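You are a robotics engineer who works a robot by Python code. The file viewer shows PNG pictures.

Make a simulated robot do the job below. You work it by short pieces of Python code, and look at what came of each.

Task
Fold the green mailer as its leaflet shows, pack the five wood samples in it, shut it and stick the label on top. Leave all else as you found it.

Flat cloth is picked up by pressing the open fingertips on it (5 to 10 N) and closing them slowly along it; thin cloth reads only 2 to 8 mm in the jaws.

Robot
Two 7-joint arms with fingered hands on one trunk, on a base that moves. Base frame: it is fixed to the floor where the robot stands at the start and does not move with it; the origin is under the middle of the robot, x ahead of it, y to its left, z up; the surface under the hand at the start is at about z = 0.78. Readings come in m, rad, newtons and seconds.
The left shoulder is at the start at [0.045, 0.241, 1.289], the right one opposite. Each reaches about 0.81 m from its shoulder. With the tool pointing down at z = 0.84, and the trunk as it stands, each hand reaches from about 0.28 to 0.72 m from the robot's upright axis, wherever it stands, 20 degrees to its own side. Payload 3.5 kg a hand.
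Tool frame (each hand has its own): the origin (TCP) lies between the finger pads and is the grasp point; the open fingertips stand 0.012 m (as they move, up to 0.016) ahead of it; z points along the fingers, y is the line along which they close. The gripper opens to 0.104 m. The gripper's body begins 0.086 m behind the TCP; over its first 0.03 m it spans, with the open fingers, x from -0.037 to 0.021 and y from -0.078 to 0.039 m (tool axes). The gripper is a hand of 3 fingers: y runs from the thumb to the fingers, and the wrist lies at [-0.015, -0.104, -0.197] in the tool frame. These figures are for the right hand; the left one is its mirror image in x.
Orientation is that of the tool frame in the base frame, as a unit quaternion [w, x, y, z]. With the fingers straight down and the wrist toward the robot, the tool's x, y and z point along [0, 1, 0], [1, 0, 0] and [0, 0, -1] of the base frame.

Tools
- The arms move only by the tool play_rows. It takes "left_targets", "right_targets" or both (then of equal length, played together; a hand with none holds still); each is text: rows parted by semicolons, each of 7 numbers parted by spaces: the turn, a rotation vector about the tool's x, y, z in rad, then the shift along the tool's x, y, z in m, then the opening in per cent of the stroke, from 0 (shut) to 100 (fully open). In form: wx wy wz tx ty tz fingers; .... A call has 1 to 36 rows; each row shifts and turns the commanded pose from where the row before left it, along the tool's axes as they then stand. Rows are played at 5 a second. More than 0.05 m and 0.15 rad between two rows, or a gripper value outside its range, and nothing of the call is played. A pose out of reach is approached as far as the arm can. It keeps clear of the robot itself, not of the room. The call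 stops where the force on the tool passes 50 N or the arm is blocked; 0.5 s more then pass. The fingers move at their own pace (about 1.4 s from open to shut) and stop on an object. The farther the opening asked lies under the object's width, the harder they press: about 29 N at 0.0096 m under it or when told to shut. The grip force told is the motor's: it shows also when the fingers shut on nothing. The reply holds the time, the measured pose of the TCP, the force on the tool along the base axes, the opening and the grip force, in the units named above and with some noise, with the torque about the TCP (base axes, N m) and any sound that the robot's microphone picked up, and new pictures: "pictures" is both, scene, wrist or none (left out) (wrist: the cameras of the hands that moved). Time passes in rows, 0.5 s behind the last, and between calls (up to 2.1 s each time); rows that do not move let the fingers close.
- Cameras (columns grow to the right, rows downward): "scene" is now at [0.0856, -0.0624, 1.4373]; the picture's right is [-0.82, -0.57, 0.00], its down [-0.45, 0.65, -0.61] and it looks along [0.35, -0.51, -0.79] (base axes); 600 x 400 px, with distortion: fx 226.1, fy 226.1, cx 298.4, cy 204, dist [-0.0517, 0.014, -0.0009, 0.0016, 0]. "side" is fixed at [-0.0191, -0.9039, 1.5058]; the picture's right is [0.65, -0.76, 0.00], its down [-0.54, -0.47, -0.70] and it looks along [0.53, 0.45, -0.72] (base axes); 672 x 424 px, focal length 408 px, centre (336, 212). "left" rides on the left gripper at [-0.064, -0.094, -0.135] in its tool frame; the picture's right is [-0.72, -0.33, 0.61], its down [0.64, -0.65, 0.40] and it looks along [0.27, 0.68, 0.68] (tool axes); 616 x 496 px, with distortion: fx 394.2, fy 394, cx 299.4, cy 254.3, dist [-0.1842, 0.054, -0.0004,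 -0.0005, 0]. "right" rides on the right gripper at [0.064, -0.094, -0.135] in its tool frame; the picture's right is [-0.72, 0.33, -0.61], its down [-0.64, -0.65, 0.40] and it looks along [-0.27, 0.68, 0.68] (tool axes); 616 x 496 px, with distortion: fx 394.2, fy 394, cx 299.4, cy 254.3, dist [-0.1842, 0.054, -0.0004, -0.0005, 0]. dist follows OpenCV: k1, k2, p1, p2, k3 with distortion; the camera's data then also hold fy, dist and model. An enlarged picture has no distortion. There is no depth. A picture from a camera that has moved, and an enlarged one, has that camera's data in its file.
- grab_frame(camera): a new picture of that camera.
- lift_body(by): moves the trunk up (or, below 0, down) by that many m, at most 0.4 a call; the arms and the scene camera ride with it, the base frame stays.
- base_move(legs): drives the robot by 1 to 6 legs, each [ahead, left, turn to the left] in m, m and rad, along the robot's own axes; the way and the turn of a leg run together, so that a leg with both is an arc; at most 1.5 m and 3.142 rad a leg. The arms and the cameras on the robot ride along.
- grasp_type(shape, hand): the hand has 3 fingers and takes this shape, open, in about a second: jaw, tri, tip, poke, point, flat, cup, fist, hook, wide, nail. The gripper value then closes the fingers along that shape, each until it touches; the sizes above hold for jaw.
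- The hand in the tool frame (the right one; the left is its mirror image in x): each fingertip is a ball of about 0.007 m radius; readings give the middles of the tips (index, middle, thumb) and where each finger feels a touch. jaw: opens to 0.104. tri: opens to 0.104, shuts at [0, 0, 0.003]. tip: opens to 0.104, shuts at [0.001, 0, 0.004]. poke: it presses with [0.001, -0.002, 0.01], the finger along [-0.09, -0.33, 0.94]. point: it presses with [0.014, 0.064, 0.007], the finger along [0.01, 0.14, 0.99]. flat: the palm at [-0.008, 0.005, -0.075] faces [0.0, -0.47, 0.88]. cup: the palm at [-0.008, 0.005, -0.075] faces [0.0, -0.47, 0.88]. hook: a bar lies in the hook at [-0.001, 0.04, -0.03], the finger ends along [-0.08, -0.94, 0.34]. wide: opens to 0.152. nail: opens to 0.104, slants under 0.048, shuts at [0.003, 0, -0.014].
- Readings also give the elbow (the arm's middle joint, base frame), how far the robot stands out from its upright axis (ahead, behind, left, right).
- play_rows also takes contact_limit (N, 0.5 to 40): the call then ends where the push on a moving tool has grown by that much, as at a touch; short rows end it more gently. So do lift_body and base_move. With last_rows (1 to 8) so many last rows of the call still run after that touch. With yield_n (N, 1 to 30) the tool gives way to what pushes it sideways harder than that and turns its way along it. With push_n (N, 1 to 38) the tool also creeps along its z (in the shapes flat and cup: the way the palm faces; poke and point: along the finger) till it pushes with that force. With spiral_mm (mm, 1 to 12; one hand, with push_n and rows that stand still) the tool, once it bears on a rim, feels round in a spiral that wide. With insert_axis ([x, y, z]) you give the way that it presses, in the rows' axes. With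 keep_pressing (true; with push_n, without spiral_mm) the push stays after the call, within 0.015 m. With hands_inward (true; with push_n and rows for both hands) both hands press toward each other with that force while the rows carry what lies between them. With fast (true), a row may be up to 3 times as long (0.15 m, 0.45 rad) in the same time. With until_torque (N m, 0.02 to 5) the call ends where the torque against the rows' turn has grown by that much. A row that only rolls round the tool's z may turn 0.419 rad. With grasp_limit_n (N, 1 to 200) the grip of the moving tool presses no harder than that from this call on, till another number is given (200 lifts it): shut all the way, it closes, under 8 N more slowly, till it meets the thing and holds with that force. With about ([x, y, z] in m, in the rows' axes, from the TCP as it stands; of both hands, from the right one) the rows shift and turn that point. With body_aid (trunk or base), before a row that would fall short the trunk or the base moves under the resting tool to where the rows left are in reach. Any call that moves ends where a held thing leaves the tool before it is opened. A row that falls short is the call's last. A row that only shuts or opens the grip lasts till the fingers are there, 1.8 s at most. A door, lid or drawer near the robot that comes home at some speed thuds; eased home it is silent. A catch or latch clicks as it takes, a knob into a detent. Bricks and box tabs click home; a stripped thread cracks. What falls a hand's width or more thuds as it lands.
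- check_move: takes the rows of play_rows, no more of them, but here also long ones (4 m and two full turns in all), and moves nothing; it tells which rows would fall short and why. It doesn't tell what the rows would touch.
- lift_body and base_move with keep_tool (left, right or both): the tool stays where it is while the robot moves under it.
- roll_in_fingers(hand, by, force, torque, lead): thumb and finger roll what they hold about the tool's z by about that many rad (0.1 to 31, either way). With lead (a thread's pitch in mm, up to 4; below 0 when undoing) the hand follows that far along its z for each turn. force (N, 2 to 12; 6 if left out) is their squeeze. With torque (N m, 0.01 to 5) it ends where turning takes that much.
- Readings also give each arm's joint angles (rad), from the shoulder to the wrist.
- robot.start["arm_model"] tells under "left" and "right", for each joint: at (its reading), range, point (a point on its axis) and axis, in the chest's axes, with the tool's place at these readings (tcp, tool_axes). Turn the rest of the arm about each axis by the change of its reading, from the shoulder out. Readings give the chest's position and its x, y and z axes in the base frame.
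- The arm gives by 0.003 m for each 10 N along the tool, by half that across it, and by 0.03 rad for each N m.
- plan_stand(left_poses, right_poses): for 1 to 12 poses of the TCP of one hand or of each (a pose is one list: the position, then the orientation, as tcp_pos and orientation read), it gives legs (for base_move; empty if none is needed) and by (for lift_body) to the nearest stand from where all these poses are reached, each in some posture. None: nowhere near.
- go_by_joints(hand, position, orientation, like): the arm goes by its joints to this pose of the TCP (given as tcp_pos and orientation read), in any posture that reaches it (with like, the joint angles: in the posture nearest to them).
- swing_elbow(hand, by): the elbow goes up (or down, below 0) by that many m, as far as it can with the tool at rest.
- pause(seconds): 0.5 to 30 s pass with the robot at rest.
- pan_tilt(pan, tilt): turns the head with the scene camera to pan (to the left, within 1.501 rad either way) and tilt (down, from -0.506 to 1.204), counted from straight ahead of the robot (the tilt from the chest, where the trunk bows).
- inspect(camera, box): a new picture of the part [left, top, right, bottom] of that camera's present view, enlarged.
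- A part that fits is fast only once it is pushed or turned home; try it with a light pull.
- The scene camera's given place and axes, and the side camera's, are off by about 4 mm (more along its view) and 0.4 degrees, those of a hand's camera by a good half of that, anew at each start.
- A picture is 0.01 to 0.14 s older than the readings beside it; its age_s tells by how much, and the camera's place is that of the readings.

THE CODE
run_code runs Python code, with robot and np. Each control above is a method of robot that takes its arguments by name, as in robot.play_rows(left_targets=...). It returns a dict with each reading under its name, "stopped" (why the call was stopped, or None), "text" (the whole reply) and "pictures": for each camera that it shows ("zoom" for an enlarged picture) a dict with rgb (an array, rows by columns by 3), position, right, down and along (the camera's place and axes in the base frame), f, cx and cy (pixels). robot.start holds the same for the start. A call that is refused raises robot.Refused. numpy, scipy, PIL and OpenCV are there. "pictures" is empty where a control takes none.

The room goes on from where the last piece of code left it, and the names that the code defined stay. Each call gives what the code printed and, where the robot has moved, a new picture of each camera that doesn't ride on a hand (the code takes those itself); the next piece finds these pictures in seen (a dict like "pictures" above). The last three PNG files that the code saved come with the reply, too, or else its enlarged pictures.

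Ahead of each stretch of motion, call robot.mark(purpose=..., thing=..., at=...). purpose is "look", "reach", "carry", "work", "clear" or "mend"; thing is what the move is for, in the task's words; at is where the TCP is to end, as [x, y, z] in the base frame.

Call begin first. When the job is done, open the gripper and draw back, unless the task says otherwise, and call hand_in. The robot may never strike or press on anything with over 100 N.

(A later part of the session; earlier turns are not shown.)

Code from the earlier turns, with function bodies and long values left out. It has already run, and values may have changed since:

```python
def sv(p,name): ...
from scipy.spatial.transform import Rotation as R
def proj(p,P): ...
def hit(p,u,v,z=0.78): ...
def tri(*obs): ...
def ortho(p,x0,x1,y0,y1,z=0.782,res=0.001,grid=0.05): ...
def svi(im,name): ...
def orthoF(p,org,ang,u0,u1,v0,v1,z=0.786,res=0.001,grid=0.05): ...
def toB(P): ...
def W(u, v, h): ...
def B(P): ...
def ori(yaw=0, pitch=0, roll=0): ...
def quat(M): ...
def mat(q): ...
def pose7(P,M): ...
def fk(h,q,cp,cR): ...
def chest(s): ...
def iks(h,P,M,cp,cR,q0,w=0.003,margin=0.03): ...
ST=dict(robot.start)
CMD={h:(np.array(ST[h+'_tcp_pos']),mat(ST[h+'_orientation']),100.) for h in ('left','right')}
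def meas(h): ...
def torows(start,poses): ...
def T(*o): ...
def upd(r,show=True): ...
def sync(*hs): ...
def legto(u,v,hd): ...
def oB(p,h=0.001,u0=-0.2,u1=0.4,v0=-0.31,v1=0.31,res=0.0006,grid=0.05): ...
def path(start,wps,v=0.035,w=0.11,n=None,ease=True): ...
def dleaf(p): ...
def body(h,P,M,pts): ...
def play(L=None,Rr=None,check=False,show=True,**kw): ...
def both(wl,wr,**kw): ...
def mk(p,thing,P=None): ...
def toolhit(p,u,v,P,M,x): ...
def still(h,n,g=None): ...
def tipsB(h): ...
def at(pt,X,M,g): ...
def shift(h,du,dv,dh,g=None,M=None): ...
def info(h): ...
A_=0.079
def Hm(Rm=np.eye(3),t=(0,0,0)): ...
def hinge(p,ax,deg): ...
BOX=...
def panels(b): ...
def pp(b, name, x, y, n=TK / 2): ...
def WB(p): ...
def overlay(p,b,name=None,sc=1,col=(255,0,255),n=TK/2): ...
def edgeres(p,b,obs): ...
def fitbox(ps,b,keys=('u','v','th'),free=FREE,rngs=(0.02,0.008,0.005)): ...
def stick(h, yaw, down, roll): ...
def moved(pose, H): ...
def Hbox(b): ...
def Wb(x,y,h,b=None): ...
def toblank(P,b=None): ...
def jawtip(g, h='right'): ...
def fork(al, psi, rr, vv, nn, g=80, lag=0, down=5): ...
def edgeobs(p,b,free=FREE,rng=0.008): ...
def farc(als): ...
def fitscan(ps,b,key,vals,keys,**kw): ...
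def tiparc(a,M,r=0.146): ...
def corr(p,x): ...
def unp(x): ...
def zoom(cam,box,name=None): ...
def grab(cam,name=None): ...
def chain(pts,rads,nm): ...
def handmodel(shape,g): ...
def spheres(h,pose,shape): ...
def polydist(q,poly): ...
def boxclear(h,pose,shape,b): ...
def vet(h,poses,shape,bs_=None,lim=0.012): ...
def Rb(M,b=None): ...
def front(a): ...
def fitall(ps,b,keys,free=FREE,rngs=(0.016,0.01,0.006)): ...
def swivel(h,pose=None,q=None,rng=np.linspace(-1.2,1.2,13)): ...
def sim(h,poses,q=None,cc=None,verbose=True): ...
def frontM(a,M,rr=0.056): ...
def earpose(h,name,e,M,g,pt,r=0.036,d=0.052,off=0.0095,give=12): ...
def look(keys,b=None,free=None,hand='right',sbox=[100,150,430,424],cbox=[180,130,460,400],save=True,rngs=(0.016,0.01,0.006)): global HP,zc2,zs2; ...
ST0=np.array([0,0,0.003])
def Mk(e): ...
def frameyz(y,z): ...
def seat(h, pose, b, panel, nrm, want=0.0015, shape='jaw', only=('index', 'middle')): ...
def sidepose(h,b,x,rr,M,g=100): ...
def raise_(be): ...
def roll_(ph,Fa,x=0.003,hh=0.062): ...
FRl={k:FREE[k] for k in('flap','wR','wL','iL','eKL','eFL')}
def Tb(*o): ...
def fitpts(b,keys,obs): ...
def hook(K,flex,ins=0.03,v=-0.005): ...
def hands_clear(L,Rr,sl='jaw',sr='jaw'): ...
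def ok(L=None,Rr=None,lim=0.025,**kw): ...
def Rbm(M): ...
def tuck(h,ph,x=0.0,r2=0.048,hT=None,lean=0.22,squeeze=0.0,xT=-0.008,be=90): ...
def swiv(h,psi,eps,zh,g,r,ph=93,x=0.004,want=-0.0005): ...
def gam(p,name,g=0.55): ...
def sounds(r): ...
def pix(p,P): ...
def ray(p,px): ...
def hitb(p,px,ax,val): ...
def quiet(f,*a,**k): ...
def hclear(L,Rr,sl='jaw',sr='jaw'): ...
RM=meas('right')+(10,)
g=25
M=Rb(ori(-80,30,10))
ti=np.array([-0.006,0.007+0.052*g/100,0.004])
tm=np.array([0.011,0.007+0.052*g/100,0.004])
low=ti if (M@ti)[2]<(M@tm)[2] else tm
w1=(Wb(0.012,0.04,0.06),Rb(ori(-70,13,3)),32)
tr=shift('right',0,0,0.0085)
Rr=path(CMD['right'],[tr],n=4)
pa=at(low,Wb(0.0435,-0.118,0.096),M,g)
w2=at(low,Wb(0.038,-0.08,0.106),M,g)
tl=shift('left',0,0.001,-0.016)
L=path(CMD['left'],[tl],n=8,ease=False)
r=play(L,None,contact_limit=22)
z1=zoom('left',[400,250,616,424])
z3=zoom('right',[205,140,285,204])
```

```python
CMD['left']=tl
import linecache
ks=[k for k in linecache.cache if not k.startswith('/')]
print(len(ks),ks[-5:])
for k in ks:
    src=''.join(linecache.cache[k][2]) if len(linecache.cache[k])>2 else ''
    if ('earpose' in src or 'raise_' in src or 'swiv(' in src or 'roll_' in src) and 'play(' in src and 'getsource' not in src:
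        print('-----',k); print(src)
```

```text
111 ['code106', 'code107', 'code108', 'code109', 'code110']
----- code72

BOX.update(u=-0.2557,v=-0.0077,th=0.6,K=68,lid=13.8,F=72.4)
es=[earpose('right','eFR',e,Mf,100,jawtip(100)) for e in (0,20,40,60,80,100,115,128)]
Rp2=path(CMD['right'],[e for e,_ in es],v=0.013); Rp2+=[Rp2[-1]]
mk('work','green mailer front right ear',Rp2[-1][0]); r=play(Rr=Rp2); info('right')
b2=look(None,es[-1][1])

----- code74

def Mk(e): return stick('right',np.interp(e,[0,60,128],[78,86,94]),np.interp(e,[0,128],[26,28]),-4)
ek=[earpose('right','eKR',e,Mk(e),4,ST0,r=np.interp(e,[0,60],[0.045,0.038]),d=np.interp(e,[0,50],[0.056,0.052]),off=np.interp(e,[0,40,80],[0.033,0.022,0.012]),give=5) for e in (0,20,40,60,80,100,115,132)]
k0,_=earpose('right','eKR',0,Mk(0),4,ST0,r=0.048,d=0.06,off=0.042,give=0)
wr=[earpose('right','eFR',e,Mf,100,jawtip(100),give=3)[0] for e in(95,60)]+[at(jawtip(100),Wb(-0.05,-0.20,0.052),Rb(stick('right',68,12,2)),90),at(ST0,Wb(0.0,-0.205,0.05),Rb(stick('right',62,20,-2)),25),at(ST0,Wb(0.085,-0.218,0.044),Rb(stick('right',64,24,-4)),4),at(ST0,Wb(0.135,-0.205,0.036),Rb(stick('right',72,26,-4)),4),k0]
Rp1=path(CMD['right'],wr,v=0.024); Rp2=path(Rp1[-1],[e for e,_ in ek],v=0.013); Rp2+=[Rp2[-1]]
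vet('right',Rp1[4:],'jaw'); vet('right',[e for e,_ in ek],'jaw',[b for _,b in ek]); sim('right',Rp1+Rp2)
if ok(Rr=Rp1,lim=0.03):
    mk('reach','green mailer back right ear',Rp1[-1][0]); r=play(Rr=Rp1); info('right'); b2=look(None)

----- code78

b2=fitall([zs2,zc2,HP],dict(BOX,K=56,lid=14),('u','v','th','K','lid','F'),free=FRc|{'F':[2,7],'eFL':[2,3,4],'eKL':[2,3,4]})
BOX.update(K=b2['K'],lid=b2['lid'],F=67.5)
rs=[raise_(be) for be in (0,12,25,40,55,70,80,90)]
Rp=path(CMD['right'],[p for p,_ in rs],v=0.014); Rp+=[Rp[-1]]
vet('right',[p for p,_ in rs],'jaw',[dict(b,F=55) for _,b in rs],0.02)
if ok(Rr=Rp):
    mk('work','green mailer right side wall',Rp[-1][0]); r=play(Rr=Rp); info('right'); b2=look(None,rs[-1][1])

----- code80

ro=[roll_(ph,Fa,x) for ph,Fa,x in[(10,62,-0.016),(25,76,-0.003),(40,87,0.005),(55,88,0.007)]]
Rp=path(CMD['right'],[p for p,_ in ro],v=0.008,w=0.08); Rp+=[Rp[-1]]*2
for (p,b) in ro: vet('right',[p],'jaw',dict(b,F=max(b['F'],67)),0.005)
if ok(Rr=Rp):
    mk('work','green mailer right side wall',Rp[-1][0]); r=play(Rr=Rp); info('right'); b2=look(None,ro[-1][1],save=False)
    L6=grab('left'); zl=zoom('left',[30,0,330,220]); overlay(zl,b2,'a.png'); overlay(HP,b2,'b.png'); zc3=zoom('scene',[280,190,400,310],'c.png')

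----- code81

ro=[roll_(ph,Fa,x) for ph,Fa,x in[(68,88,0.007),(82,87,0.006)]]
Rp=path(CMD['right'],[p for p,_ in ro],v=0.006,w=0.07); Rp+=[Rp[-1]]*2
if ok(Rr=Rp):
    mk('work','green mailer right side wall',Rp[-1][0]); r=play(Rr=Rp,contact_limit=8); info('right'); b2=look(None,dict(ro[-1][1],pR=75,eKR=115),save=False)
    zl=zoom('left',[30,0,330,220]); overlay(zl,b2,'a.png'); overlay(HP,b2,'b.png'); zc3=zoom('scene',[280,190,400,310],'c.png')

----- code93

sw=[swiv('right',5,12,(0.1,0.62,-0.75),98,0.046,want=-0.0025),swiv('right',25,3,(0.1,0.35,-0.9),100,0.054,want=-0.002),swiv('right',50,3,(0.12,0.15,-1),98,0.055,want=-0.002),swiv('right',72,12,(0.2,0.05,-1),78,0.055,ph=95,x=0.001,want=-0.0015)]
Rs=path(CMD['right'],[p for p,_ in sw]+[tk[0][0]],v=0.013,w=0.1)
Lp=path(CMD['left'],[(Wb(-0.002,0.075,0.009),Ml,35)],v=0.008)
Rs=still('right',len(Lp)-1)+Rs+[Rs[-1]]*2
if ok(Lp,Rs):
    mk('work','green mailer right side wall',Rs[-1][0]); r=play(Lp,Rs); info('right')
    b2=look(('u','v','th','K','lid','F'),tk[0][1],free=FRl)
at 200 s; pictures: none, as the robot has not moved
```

```python
BOX.update(sR=90,pR=90,iR=90)
def leafclear(h,poses,shape='jaw'):
    w=(9,)
    for i,p in enumerate(poses):
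        C,rad,nm=spheres(h,p,shape)
        d=np.array([dleaf(c) for c in C])-rad; j=d.argmin(); w=min(w,(round(float(d[j]),3),nm[j],i))
    return w
def MkL(e,y0=62,dn=30): return stick('left',-np.interp(e,[0,60,128],[y0,80,94]),np.interp(e,[0,128],[dn,28]),-4)
Bsave=dict(BOX); BOX.update(lid=0)
for y0,dn in[(78,26),(66,26),(56,26),(66,40),(56,40),(45,20)]:
    ek=[earpose('left','eKL',e,MkL(e,y0,dn),4,ST0,r=np.interp(e,[0,60],[0.04,0.038]),d=np.interp(e,[0,50],[0.058,0.052]),off=np.interp(e,[0,40,80],[0.03,0.022,0.012]),give=3) for e in (0,20,40,60,80,100,115,132)]
    print(y0,dn,leafclear('left',[p for p,_ in ek]))
    for p,b in ek[:4]: print('   ',toblank(p[0]).round(3),{k:v for k,v in boxclear('left',p,'jaw',b).items() if v[0]<0.012})
BOX.update(Bsave)
```

```text
78 26 (0.006, 'palm', 0)
    [0.114 0.181 0.038] {'eKL': (-0.0029, 'thumb')}
    [0.088 0.185 0.041] {'eKL': (0.0027, 'thumb')}
    [0.065 0.179 0.042] {'eKL': (0.0055, 'thumbtip')}
    [0.046 0.165 0.044] {'eKL': (0.0029, 'thumbtip')}
66 26 (0.01, 'palmtip', 0)
    [0.114 0.181 0.038] {'eKL': (-0.0078, 'thumb')}
    [0.087 0.185 0.041] {'eKL': (-0.0012, 'thumb')}
    [0.065 0.179 0.042] {'eKL': (0.0051, 'thumbtip')}
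    [0.046 0.165 0.044] {'eKL': (0.0029, 'thumbtip')}
56 26 (0.02, 'middle', 0)
    [0.113 0.181 0.038] {'eKL': (-0.0084, 'thumb')}
    [0.087 0.184 0.041] {'eKL': (-0.0043, 'thumb')}
    [0.065 0.179 0.042] {'eKL': (0.0041, 'thumb')}
    [0.046 0.165 0.044] {'eKL': (0.0029, 'thumbtip')}
66 40 (0.021, 'palmtip', 0)
    [0.114 0.181 0.039] {'eKL': (-0.0096, 'thumb')}
    [0.087 0.184 0.042] {'eKL': (-0.0022, 'thumb')}
    [0.065 0.178 0.043] {'eKL': (0.0046, 'thumb')}
    [0.046 0.165 0.044] {'eKL': (0.0029, 'thumbtip')}
56 40 (0.029, 'middle', 0)
    [0.113 0.18  0.039] {'eKL': (-0.0074, 'thumb')}
    [0.087 0.184 0.042] {'eKL': (-0.0054, 'thumb')}
    [0.065 0.178 0.043] {'eKL': (0.0034, 'thumb')}
    [0.046 0.165 0.044] {'eKL': (0.0029, 'thumbtip')}
45 20 (0.03, 'middle', 0)
    [0.113 0.18  0.038] {'eFL': (0.0022, 'wrist'), 'eKL': (-0.01, 'thumb')}
    [0.087 0.184 0.041] {'eKL': (-0.007, 'thumb')}
    [0.065 0.179 0.042] {'eKL': (0.0031, 'thumb')}
    [0.046 0.165 0.044] {'eKL': (0.0028, 'thumbtip')}
at 200 s; pictures: none, as the robot has not moved
```

```python
def lidpose(a,K=83,y=0.03,r=0.115,M=None,g=40,want=0.0):
    b=dict(BOX,lid=a,K=K); M=Rb(ori(-40,28,-5)) if M is None else M; nrm=panels(b)['lid'][0][:3,2]
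    return seat('left',at(jawtip(g,'left'),WB(pp(b,'lid',0.155+r,y,0.02)),M,g),b,'lid',nrm,want=want),b
lp=[lidpose(16,want=0.006)]+[lidpose(a,K) for a,K in((8,82.5),(-4,82),(-18,82))]
L1=path(CMD['left'],[shift('left',-0.003,0.012,0.03),(Wb(0.015,-0.04,0.14),Rb(ori(-62,28,2)),32),lp[0][0]],v=0.028)
L2=path(lp[0][0],[p for p,_ in lp[1:]],v=0.016)
vet('left',L1[1:],'jaw'); vet('left',[p for p,_ in lp],'jaw',[b for _,b in lp]); hands_clear(L1+L2,[meas('right')+(10,)]); print(ok(L1+L2))
def earK(e,want=0.0,g=40,K=None,lid=-3):
    b=dict(BOX,eKL=e,lid=lid,K=(83+4*np.cos(np.radians(e))*min(1,e/15)) if K is None else K); nrm=-panels(b)['eKL'][0][:3,2]
    M=Rb(ori(np.interp(e,[0,130],[-5,-20]),np.interp(e,[0,130],[20,20]),np.interp(e,[0,60,130],[-22,-22,-30])))
    return seat('left',at(jawtip(g,'left'),WB(pp(b,'eKL',A_+0.044,0.1205+np.interp(e,[0,60],[0.06,0.05]),-0.02)),M,g),b,'eKL',nrm,want=want),b
ek=[earK(0,0.008)]+[earK(e) for e in(15,35,55,75,95,115,130)]
for p,b in ek: print('   ',toblank(p[0]).round(3),leafclear('left',[p]),{k:v for k,v in boxclear('left',p,'jaw',b).items() if v[0]<0.015})
q=sim('left',L1+L2+path(L2[-1],[p for p,_ in ek]))
```

```text
vet left {'eKR': (0.0103, 'indextip', 0), 'pR': (0.0088, 'indextip', 0), 'iR': (0.0088, 'indextip', 0), 'lid': (0.0055, 'middle', 8), 'flap': (0.0051, 'middle', 8)}
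 vet left {'lid': (0.0, 'middle', 1), 'flap': (0.0022, 'middle', 1)}
 hands (0.01, 'index', 'palm', 0)
left sim err 0.000 leaf (0.174, 'fore', 0) wall (0.405, 'tcp', 0) table (0.108, 'cam', 0) jlim (0.29, 4, 9) elbow [-0.43  0.41  0.21] q [ 0.8   0.44 -0.85  1.92  0.5  -0.88  0.44]
18 rows: every row is in reach 
True
    [0.078 0.182 0.036] (0.066, 'middle', 0) {'eKL': (0.008, 'index'), 'sL': (0.0144, 'thumbtip')}
    [0.051 0.182 0.04 ] (0.079, 'middle', 0) {'eKL': (0.0, 'indextip')}
    [0.036 0.177 0.041] (0.091, 'middle', 0) {'eKL': (-0.0, 'indextip')}
    [0.023 0.167 0.042] (0.106, 'middle', 0) {'eKL': (0.0, 'indextip')}
    [0.013 0.155 0.044] (0.12, 'middle', 0) {'eKL': (-0.0, 'indextip')}
    [0.007 0.138 0.046] (0.135, 'middle', 0) {'eKL': (0.0, 'indextip')}
    [0.009 0.119 0.047] (0.144, 'palmtip', 0) {'eKL': (0.0, 'indextip')}
    [0.016 0.106 0.046] (0.146, 'cuff', 0) {'eKL': (0.0, 'indextip')}
left sim err 0.000 leaf (0.069, 'palm', 24) wall (0.405, 'tcp', 0) table (0.095, 'wrist', 24) jlim (0.29, 4, 9) elbow [-0.55  0.46  0.17] q [ 0.31  0.63 -0.75  1.97  0.47 -0.53  0.67]
at 200 s; pictures: scene, side
```

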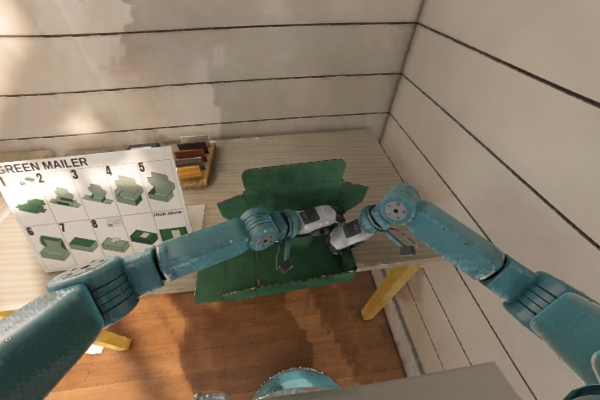

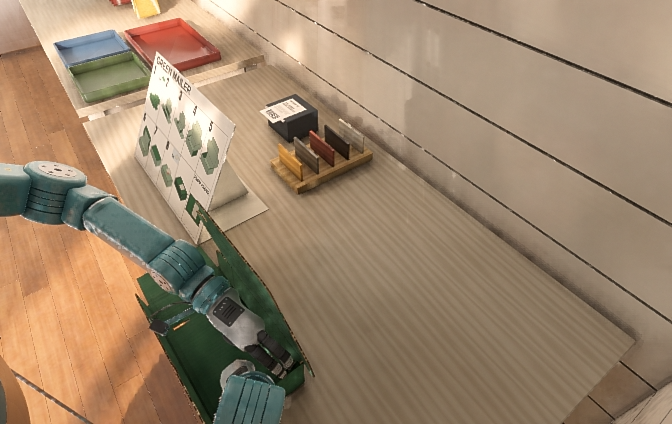

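```python
Mp=Rb(ori(-38,42,-3))
lp=[lidpose(16,y=-0.03,M=Mp,want=0.006)]+[lidpose(a,K,y=-0.03,M=Mp) for a,K in((8,82.5),(-4,82),(-17,82))]
L1=path(CMD['left'],[shift('left',0.0,0.010,0.03),(Wb(0.03,-0.045,0.14),Rb(ori(-62,33,3)),32),lp[0][0]],v=0.028)
L2=path(lp[0][0],[p for p,_ in lp[1:]],v=0.016); L2+=[L2[-1]]
tr=shift('right',0,0,-0.004); Rr=path(CMD['right'],[tr],n=4)
vet('left',L1[1:],'jaw'); vet('left',[p for p,_ in lp],'jaw',[b for _,b in lp]); hands_clear(L1+L2,[meas('right')+(10,)])
if ok(L1+L2,Rr):
    mk('reach','lid of the mailer',L1[-1][0]); r=play(L1,Rr,grasp_limit_n=25); CMD['right']=tr; sounds(r)
    mk('work','lid of the mailer',L2[-1][0]); r=play(L2,None,contact_limit=6); sounds(r)
    b2=look(('u','v','th','K','lid','F'),dict(BOX,lid=-15),free=FRl,hand='left',cbox=[180,110,460,380])
```

```text
vet left {'eKR': (0.0086, 'indextip', 0), 'sR': (0.01, 'indextip', 0), 'pR': (0.0072, 'indextip', 0), 'iR': (0.0072, 'indextip', 0), 'lid': (0.0055, 'middle', 9), 'flap': (0.0092, 'middle', 9)}
 vet left {'lid': (0.0, 'middletip', 1), 'flap': (0.009, 'middle', 1)}
 hands (0.011, 'index', 'palm', 0)
left sim err 0.000 leaf (0.173, 'fore', 0) wall (0.405, 'tcp', 0) table (0.107, 'cam', 0) jlim (0.42, 4, 10) elbow [-0.47  0.34  0.16] q [ 0.58  0.2  -0.8   1.84  0.07 -0.66  0.44]
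right sim err 0.000 leaf (0.376, 'palm', 0) wall (0.066, 'upper', 0) table (0.14, 'cam', 3) jlim (0.62, 4, 0) elbow [-0.49 -0.36  0.21] q [ 0.57  0.7  -0.69  1.88  1.1  -1.25 -0.95]
19 rows: every row is in reach 
t 203.1 stopped: None
left B [-0.2183 -0.0031  0.1708] F [ 0.3 -0.1 -0.8] w 0.0409 gf 0.0 elb [-0.52  0.35  0.13]
right B [-0.2436 -0.1074  0.0349] F [-1.8 -0.8 13.3] w 0.0109 gf 23.5 elb [-0.49 -0.36  0.21]
>> ['right_touch: [[0.0055, 0.0037, 0.0033], [-0.0097, 0.0041, 0.002], [0.0011, -0.0054, 0.0014]]', "left joints allow a turn about the tool's z of: [5.76, -0.349]", "right joints allow a turn about the tool's z of: [1.92, -1.571]"]
[]
t 206.6 stopped: None
left B [-0.1451 -0.0021  0.1712] F [-2.4 -0.3  0.7] w 0.0416 gf 0.0 elb [-0.47  0.34  0.15]
right B [-0.2433 -0.1072  0.035 ] F [-0.3  0.8 13. ] w 0.0107 gf 23.1 elb [-0.49 -0.36  0.21]
>> ['left_touch: [-, [0.0142, 0.0249, 0.0115], -]', 'right_touch: [[0.0071, 0.0046, 0.0032], [-0.0096, 0.0033, 0.0022], [0.0016, -0.0064, 0.0011]]', "left joints allow a turn about the tool's z of: [5.585, -0.349]"]
[]
{'u': -0.2482, 'v': 0.0116, 'th': 2.7999, 'K': 84.3544, 'lid': -19.624, 'F': 84.2442} n 170 rms mm 0.67
at 207 s; pictures: scene, side, a.png, b.png, c.png
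```

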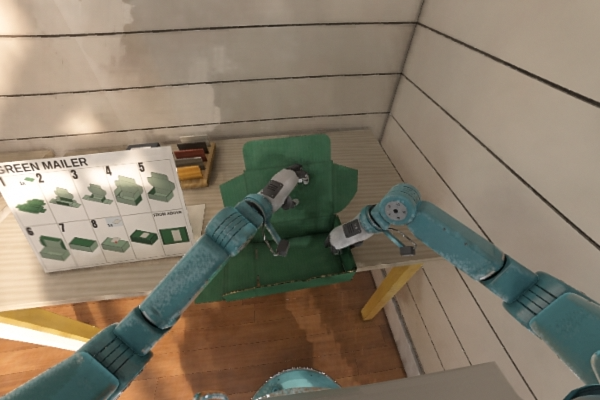

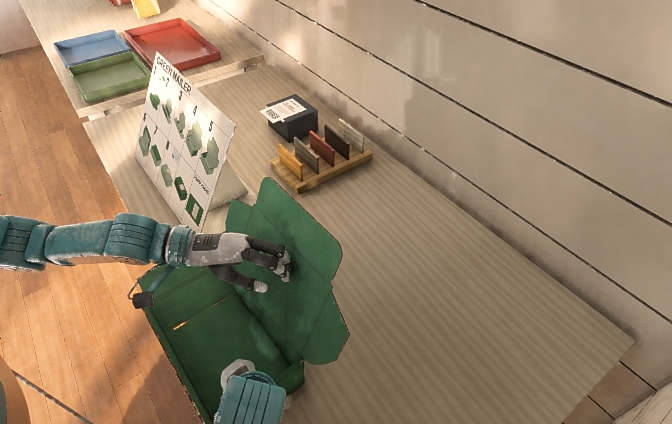

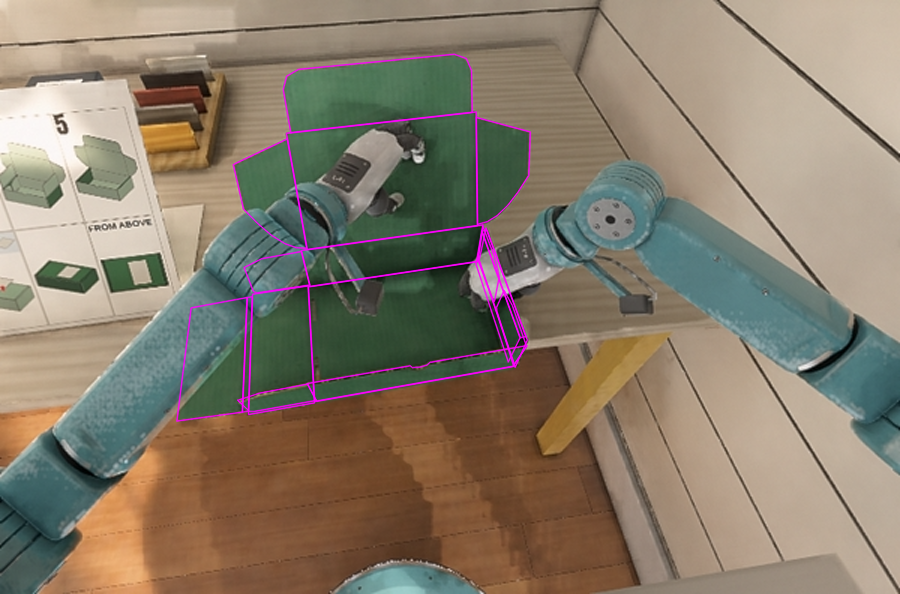

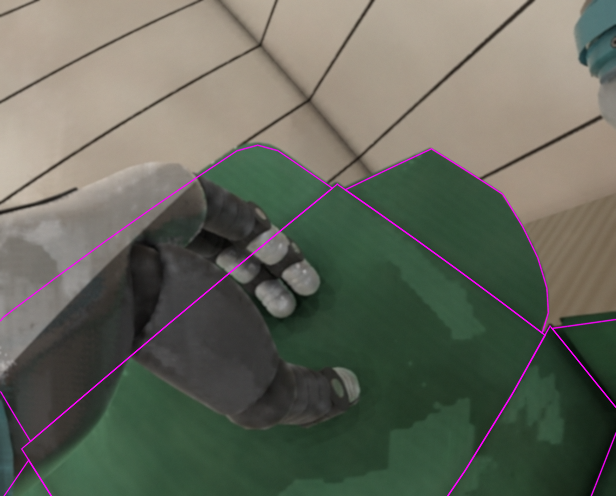

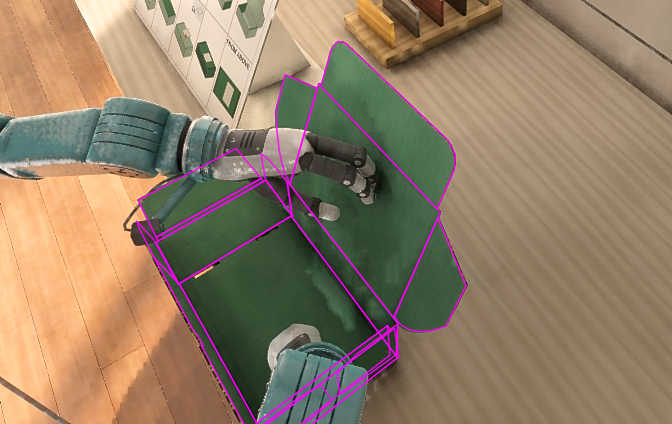

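```python
BOX.update({k:float(b2[k]) for k in('u','v','th','K','F')}); BOX['lid']=0
Mr=Rb(ori(72,1))
ek0=earK(0,0.008)[0]
pre=(Wb(0.045,0.195,0.10),Rb(ori(-8,22,-20)),40)
L=path(CMD['left'],[shift('left',-0.05,0.015,0.0),(Wb(0.02,0.11,0.145),Rb(ori(-20,30,-12)),40),pre],v=0.026)
Pm=meas('right')[0]; q=toblank(Pm)
Rr=still('right',3)+path(CMD['right'],[(Wb(q[0],q[1],0.045),CMD['right'][1],30),(Wb(q[0],q[1]+0.002,0.095),Rb(ori(80,0,4)),35),(Wb(0.0,-0.065,0.095),Mr,35),(Wb(0.005,-0.042,0.06),Mr,35),(Wb(0.005,-0.04,0.024),Mr,35)],v=0.026)
Rr+=path(Rr[-1],[(Wb(0.005,-0.04,0.006),Mr,35)],v=0.007); Rr+=[Rr[-1]]
print([round(p[2]) for p in Rr]); print([toblank(p[0]).round(3).tolist() for p in Rr[:10]])
vet('left',L[2:],'jaw',dict(BOX,lid=10)); vet('right',Rr[6:],'jaw'); hands_clear(L,Rr); print(leafclear('left',L)); print(ok(L,Rr))
```

```text
[3, 3, 3, 11, 30, 32, 33, 35, 35, 35, 35, 35, 35, 35, 35, 35, 35, 35, 35, 35, 35]
[[-0.005, -0.121, 0.029], [-0.005, -0.121, 0.029], [-0.005, -0.121, 0.029], [-0.003, -0.12, 0.034], [-0.001, -0.119, 0.047], [-0.001, -0.118, 0.066], [-0.001, -0.118, 0.084], [-0.001, -0.117, 0.094], [-0.001, -0.107, 0.095], [-0.001, -0.077, 0.095]]
 vet left {'lid': (-0.01, 'middle', 0), 'flap': (-0.0076, 'middle', 0), 'wL': (0.007, 'index', 11)}
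 vet right {'sR': (0.0091, 'thumbtip', 2), 'pR': (0.0091, 'thumbtip', 2), 'iR': (0.0116, 'thumbtip', 3), 'base': (-0.0071, 'thumbtip', 13), 'table': (-0.0051, 'thumbtip', 13)}
 hands (0.094, 'thumbtip', 'middle', 2)
(0.09, 'middle', 14)
left sim err 0.000 leaf (0.108, 'palm', 14) wall (0.487, 'tcp', 0) table (0.16, 'wrist', 14) jlim (0.18, 4, 9) elbow [-0.59  0.46  0.16] q [ 0.13  0.6  -0.4   2.21  0.26 -0.85  0.71]
right sim err 0.000 leaf (0.3, 'palm', 18) wall (0.066, 'upper', 0) table (0.113, 'wrist', 19) jlim (0.56, 6, 7) elbow [-0.48 -0.31  0.18] q [ 0.59  0.5  -0.73  1.71  1.05 -1.18 -0.64]
21 rows: every row is in reach 
True
at 207 s; pictures: scene, side
```

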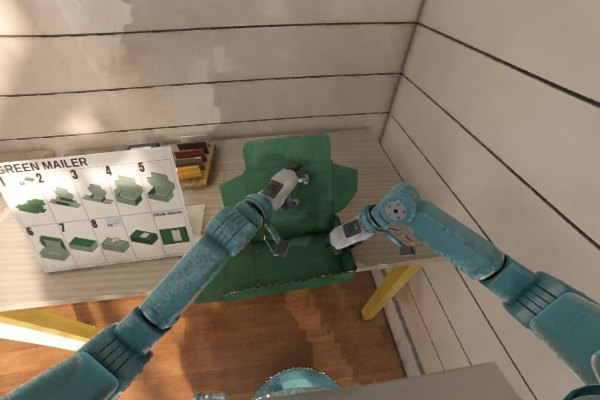

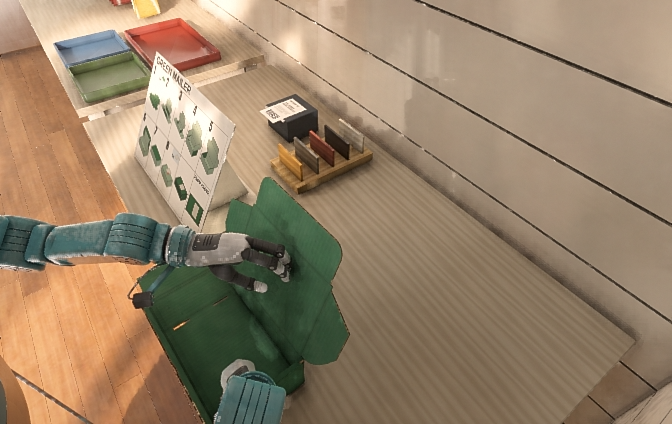

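```python
P0,M0,_=CMD['right']
r0=[(P0,M0,3),(P0,M0,3),(P0+[0,0,0.002],M0,17),(P0+[0,0,0.005],M0,30)]
Rr=r0+path(r0[-1],[(Wb(q_[0],q_[1]+0.002,0.095),Rb(ori(80,0,4)),35) for q_ in [toblank(Pm)]]+[(Wb(0.0,-0.065,0.095),Mr,35),(Wb(0.005,-0.042,0.06),Mr,35),(Wb(0.005,-0.04,0.024),Mr,35)],v=0.028)
Rr+=path(Rr[-1],[(Wb(0.005,-0.04,0.006),Mr,35)],v=0.007); Rr+=[Rr[-1]]
vet('right',Rr[4:],'jaw')
if ok(L,Rr):
    mk('reach','back left ear of the mailer',L[-1][0]); r=play(L,Rr,grasp_limit_n=200); CMD['right']=Rr[-1]; sounds(r); info('right')
    b2=look(('u','v','th','K','lid','F'),dict(BOX,lid=0),free=FRl|{'F':[2,7]},hand='left',cbox=[180,110,460,380])
```

```text
vet right {'sR': (0.0111, 'thumbtip', 5), 'iR': (0.0073, 'thumbtip', 5), 'pR': (0.0073, 'thumbtip', 5), 'base': (-0.0071, 'thumbtip', 15), 'table': (-0.0051, 'thumbtip', 15)}
left sim err 0.000 leaf (0.108, 'palm', 14) wall (0.487, 'tcp', 0) table (0.16, 'wrist', 14) jlim (0.18, 4, 9) elbow [-0.59  0.46  0.16] q [ 0.13  0.6  -0.4   2.21  0.26 -0.85  0.71]
right sim err 0.000 leaf (0.3, 'palm', 18) wall (0.065, 'upper', 2) table (0.113, 'wrist', 19) jlim (0.57, 6, 7) elbow [-0.48 -0.31  0.18] q [ 0.59  0.5  -0.73  1.71  1.05 -1.17 -0.64]
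21 rows: every row is in reach 
t 211.3 stopped: None
left B [-0.2171  0.2095  0.0986] F [-0.3  0.2 -0.4] w 0.0422 gf 0.1 elb [-0.59  0.46  0.16]
right B [-0.2377 -0.0267  0.0145] F [-1.2 -0.3 21.9] w 0.0388 gf 1.2 elb [-0.47 -0.3   0.18]
>> ['right_touch: [-, [-0.0075, 0.0227, 0.0113], [0.005, -0.03, 0.0103]]', "left joints allow a turn about the tool's z of: [0.698, -1.047]", "right joints allow a turn about the tool's z of: [1.745, -2.793]"]
[]
tips [[-0.2374, -0.0017, 0.0104], [-0.2212, -0.0052, 0.0107], [-0.2465, -0.0522, 0.0122]] tool [[0.0062, 0.0242, 0.0044], [-0.0103, 0.025, 0.0041], [0.0018, -0.0269, 0.002]] T [-0.61  0.25 -0.01]
{'u': -0.2492, 'v': 0.0107, 'th': 2.5738, 'K': 83.1839, 'lid': 0.0396, 'F': 84.5902} n 202 rms mm 0.74
at 211 s; pictures: scene, side, a.png, b.png, c.png
```

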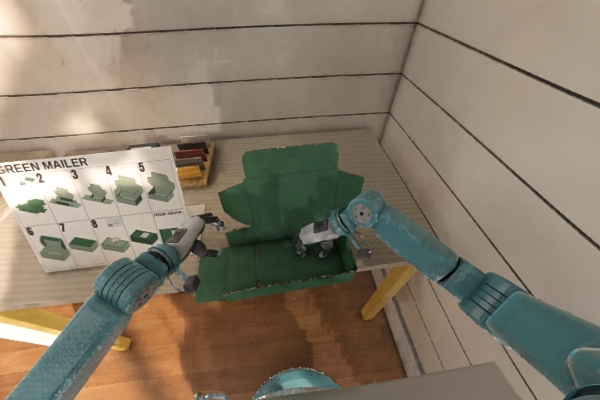

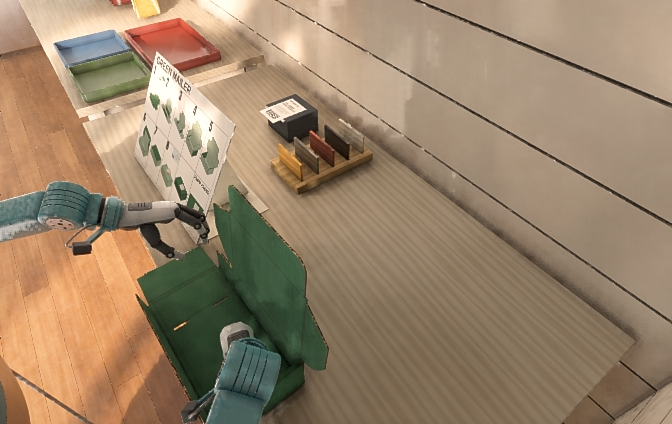

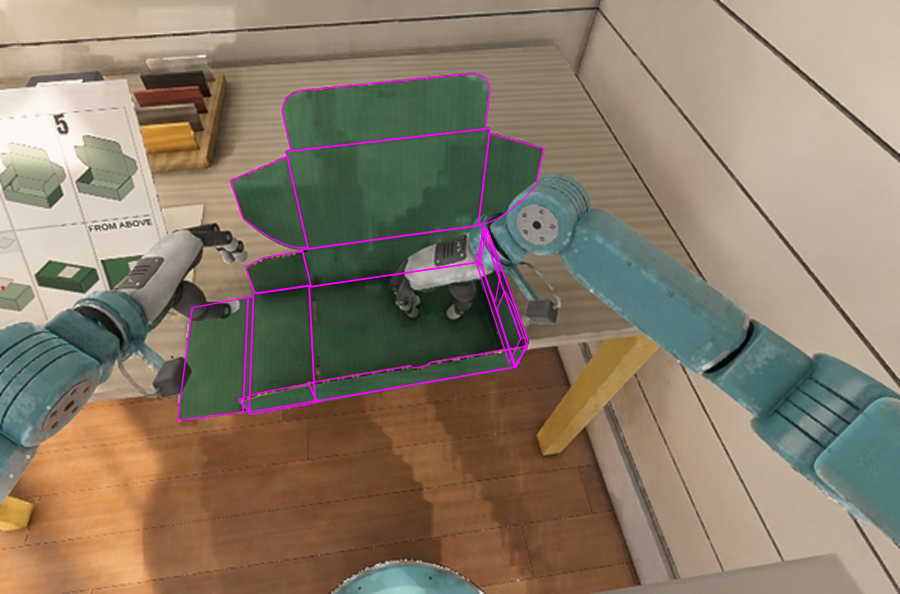

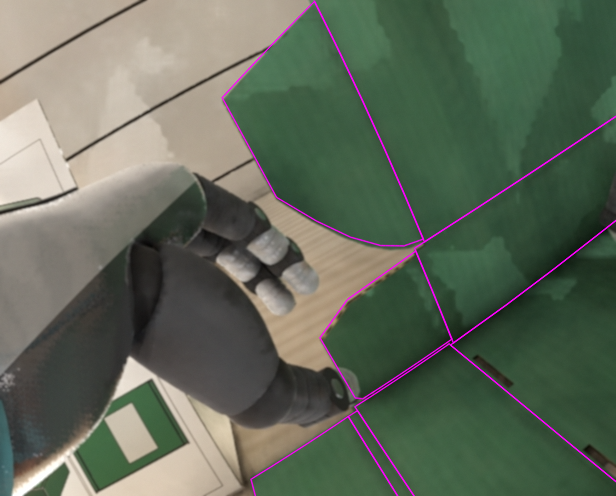

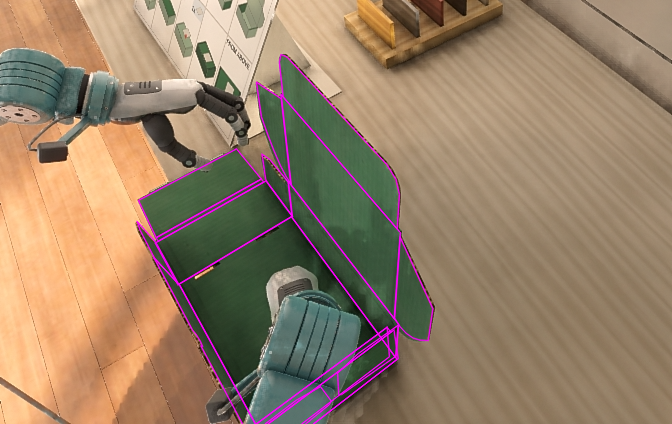

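```python
BOX.update({k:float(b2[k]) for k in('u','v','th','K','F','lid')})
ek=[earK(0,0.008,lid=0)]+[earK(e,lid=0) for e in(15,35,55,75,95,115,130)]
q=toblank(ek[0][0][0])
La=path(CMD['left'],[(Wb(q[0]-0.001,q[1]+0.017,0.075),ek[0][0][1],40),ek[0][0]],v=0.018)
Lb=path(ek[0][0],[p for p,_ in ek[1:]],v=0.012); Lb+=[Lb[-1]]
vet('left',La,'jaw'); vet('left',[p for p,_ in ek],'jaw',[b for _,b in ek]); hands_clear(La+Lb,[CMD['right']]); print(leafclear('left',La+Lb))
if ok(La+Lb):
    mk('work','back left ear of the mailer',Lb[-1][0]); r=play(La+Lb,None); info('left')
    b2=look(None,ek[-1][1],hand='left',cbox=[180,110,460,380])
```

```text
vet left {'eKL': (0.0082, 'index', 6)}
 vet left {'eKL': (0.0, 'indextip', 1)}
 hands (0.077, 'indextip', 'index', 21)
(0.061, 'middle', 3)
left sim err 0.000 leaf (0.065, 'palm', 4) wall (0.566, 'palm', 4) table (0.095, 'wrist', 6) jlim (0.33, 4, 0) elbow [-0.56  0.45  0.16] q [ 0.26  0.58 -0.67  1.97  0.53 -0.56  0.56]
23 rows: every row is in reach 
t 216.4 stopped: None
left B [-0.2397  0.1189  0.0486] F [-0.9  1.2 -0.9] w 0.0413 gf 0.0 elb [-0.56  0.46  0.16]
right B [-0.2376 -0.0258  0.0148] F [-2.8 -1.5 21.7] w 0.0364 gf 0.1 elb [-0.47 -0.3   0.18]
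>> ['left_touch: [-, [0.0085, 0.0466, -0.0027], -]', 'right_touch: [-, -, [0.0042, -0.0302, 0.0115]]', "left joints allow a turn about the tool's z of: [0.349, -1.047]"]
tips [[-0.2164, 0.1044, 0.0582], [-0.2103, 0.1183, 0.0498], [-0.2654, 0.126, 0.0361]] tool [[-0.0059, 0.0282, 0.0037], [0.0114, 0.0269, 0.0035], [0.0005, -0.0294, 0.0025]] T [-0.   -0.03  0.06]
at 216 s; pictures: scene, side, a.png, b.png, c.png
```

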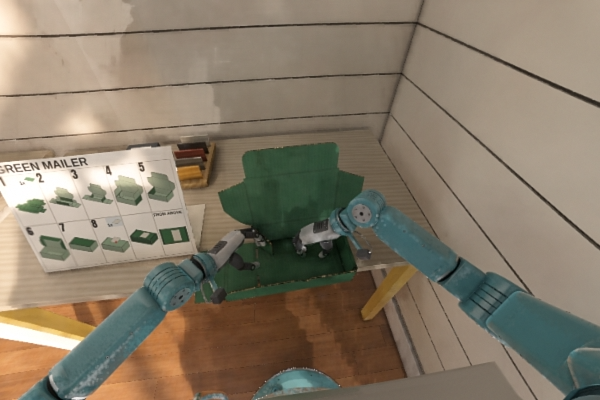

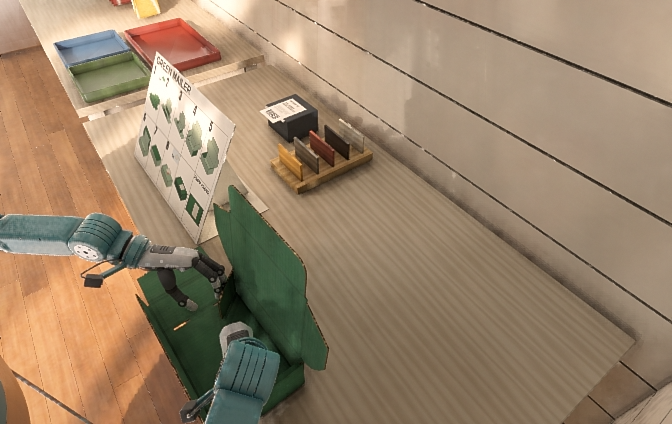

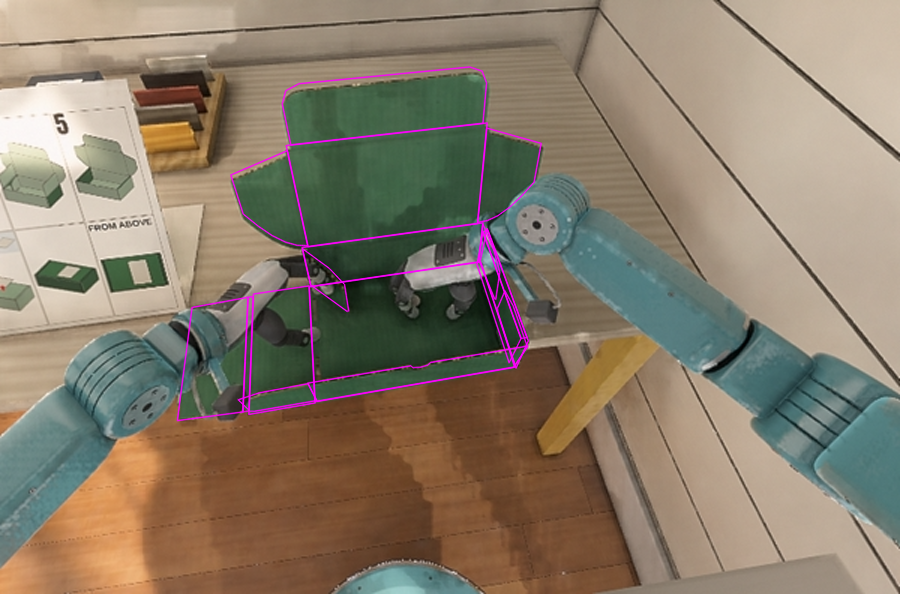

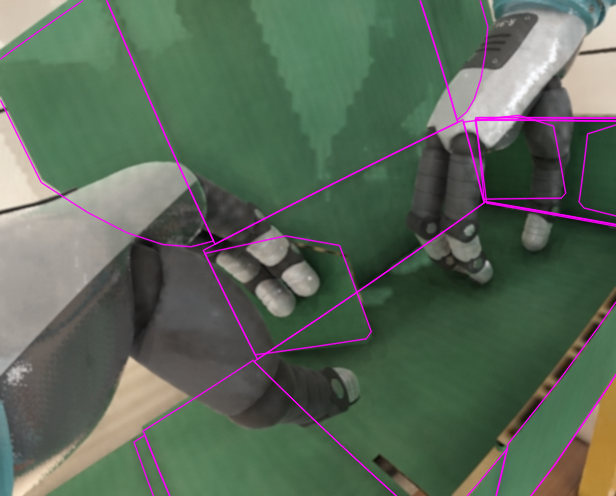

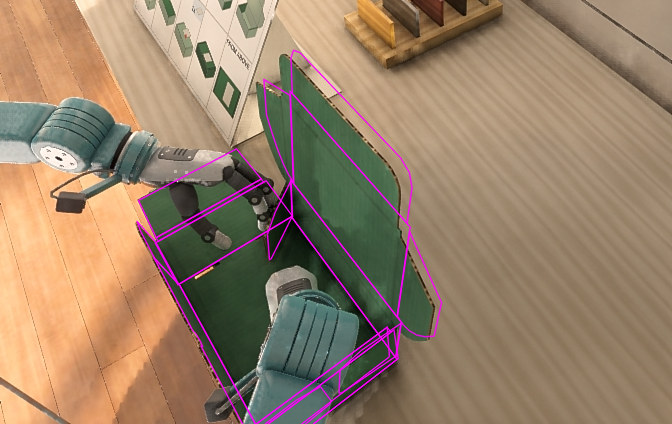

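```python
BOX.update(eKL=70)
MfL=stick('left',-71,9,3); JL=jawtip(100,'left')
e0,_=earpose('left','eFL',0,MfL,100,JL,off=0.024)
es=[earpose('left','eFL',e,MfL,100,JL,give=5) for e in (0,20,40,60,80,100,115,129)]
wl=[at(jawtip(42,'left'),Wb(0.02,0.135,0.062),Rb(ori(-20,20,-32)),42),
    at(jawtip(55,'left'),Wb(-0.005,0.18,0.10),Rb(ori(-14,16,-48)),55),
    at(jawtip(85,'left'),Wb(-0.07,0.20,0.10),Rb(stick('left',-76,22,0)),85),
    at(JL,Wb(-0.115,0.185,0.068),Rb(stick('left',-72,12,3)),100),e0]
La=path(CMD['left'],wl,v=0.026); Lb=path(e0,[e for e,_ in es],v=0.013); Lb+=[Lb[-1]]
print(len(La),len(Lb))
vet('left',La[3:],'jaw'); vet('left',[e for e,_ in es],'jaw',[b for _,b in es]); hands_clear(La+Lb,[CMD['right']]); print(leafclear('left',La+Lb)); print(ok(La+Lb))
print([R.from_matrix(a[1].T@b[1]).magnitude().round(2) for a,b in zip([CMD['left']]+wl,wl)])
```

```text
19 15
 vet left {'eKL': (-0.0019, 'middletip', 0)}
 vet left {'eFL': (0.0004, 'indextip', 0)}
 hands (0.08, 'indextip', 'index', 0)
(0.127, 'middle', 4)
left sim err 0.000 leaf (0.128, 'palm', 3) wall (0.574, 'tcp', 32) table (0.097, 'wrist', 0) jlim (0.14, 4, 12) elbow [-0.74  0.37  0.15] q [-0.39  0.28 -0.49  1.98  0.71  0.03  0.79]
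34 rows: every row is in reach 
True
Traceback (most recent call last):
  File "code119", line 12, in <module>
    print([R.from_matrix(a[1].T@b[1]).magnitude().round(2) for a,b in zip([CMD['left']]+wl,wl)])
           ^^^^^^^^^^^^^^^^^^^^^^^^^^^^^^^^^^^^^^^^^^^^
AttributeError: 'float' object has no attribute 'round'
at 216 s; pictures: scene, side
```

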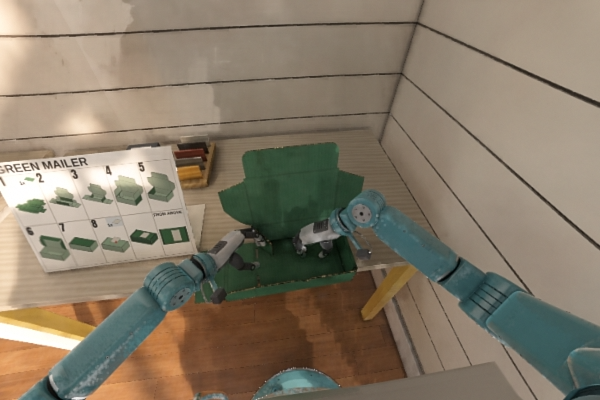

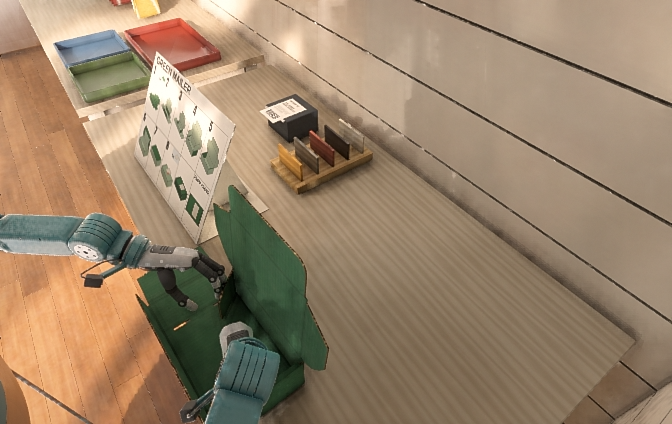

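```python
mk('reach','front left ear of the mailer',La[-1][0]); r=play(La,None,show=False); print(r['stopped'],toblank(ST['left_tcp_pos']),toblank(La[-1][0]))
if not r['stopped'] and np.linalg.norm(np.array(ST['left_tcp_pos'])-La[-1][0])<0.005:
    mk('work','front left ear of the mailer',Lb[-1][0]); r=play(Lb,None); info('left')
b2=look(None,dict(es[-1][1],F=BOX['F']),hand='left',cbox=[180,110,460,380])
```

```text
>> ['right_touch: [[0.0098, 0.0264, 0.0122], -, [0.0033, -0.0305, 0.0119]]', "left joints allow a turn about the tool's z of: [6.283, -2.793]"]
None [-0.16499854  0.15524075  0.0399    ] [-0.16370917  0.15580298  0.04054583]
t 223.7 stopped: None
left B [-0.347   0.0876  0.0497] F [0.7 1.2 0.6] w 0.0997 gf 0.0 elb [-0.74  0.38  0.15]
right B [-0.2372 -0.0259  0.0143] F [-2.1 -2.1 20. ] w 0.0377 gf 0.1 elb [-0.47 -0.3   0.18]
>> ['left_touch: [-, [0.0113, 0.0548, 0.0087], -]', 'right_touch: [[0.0106, 0.0258, 0.0125], [-0.0065, 0.0242, 0.0122], [0.0037, -0.0306, 0.0114]]', "left joints allow a turn about the tool's z of: [5.061, -0.349]"]
tips [[-0.2907, 0.1063, 0.0529], [-0.2926, 0.1074, 0.0351], [-0.4007, 0.0642, 0.0524]] tool [[-0.0066, 0.0589, 0.0027], [0.0113, 0.0585, 0.0037], [-0.0001, -0.0587, 0.0017]] T [0.01 0.02 0.02]
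at 224 s; pictures: scene, side, a.png, b.png, c.png
```

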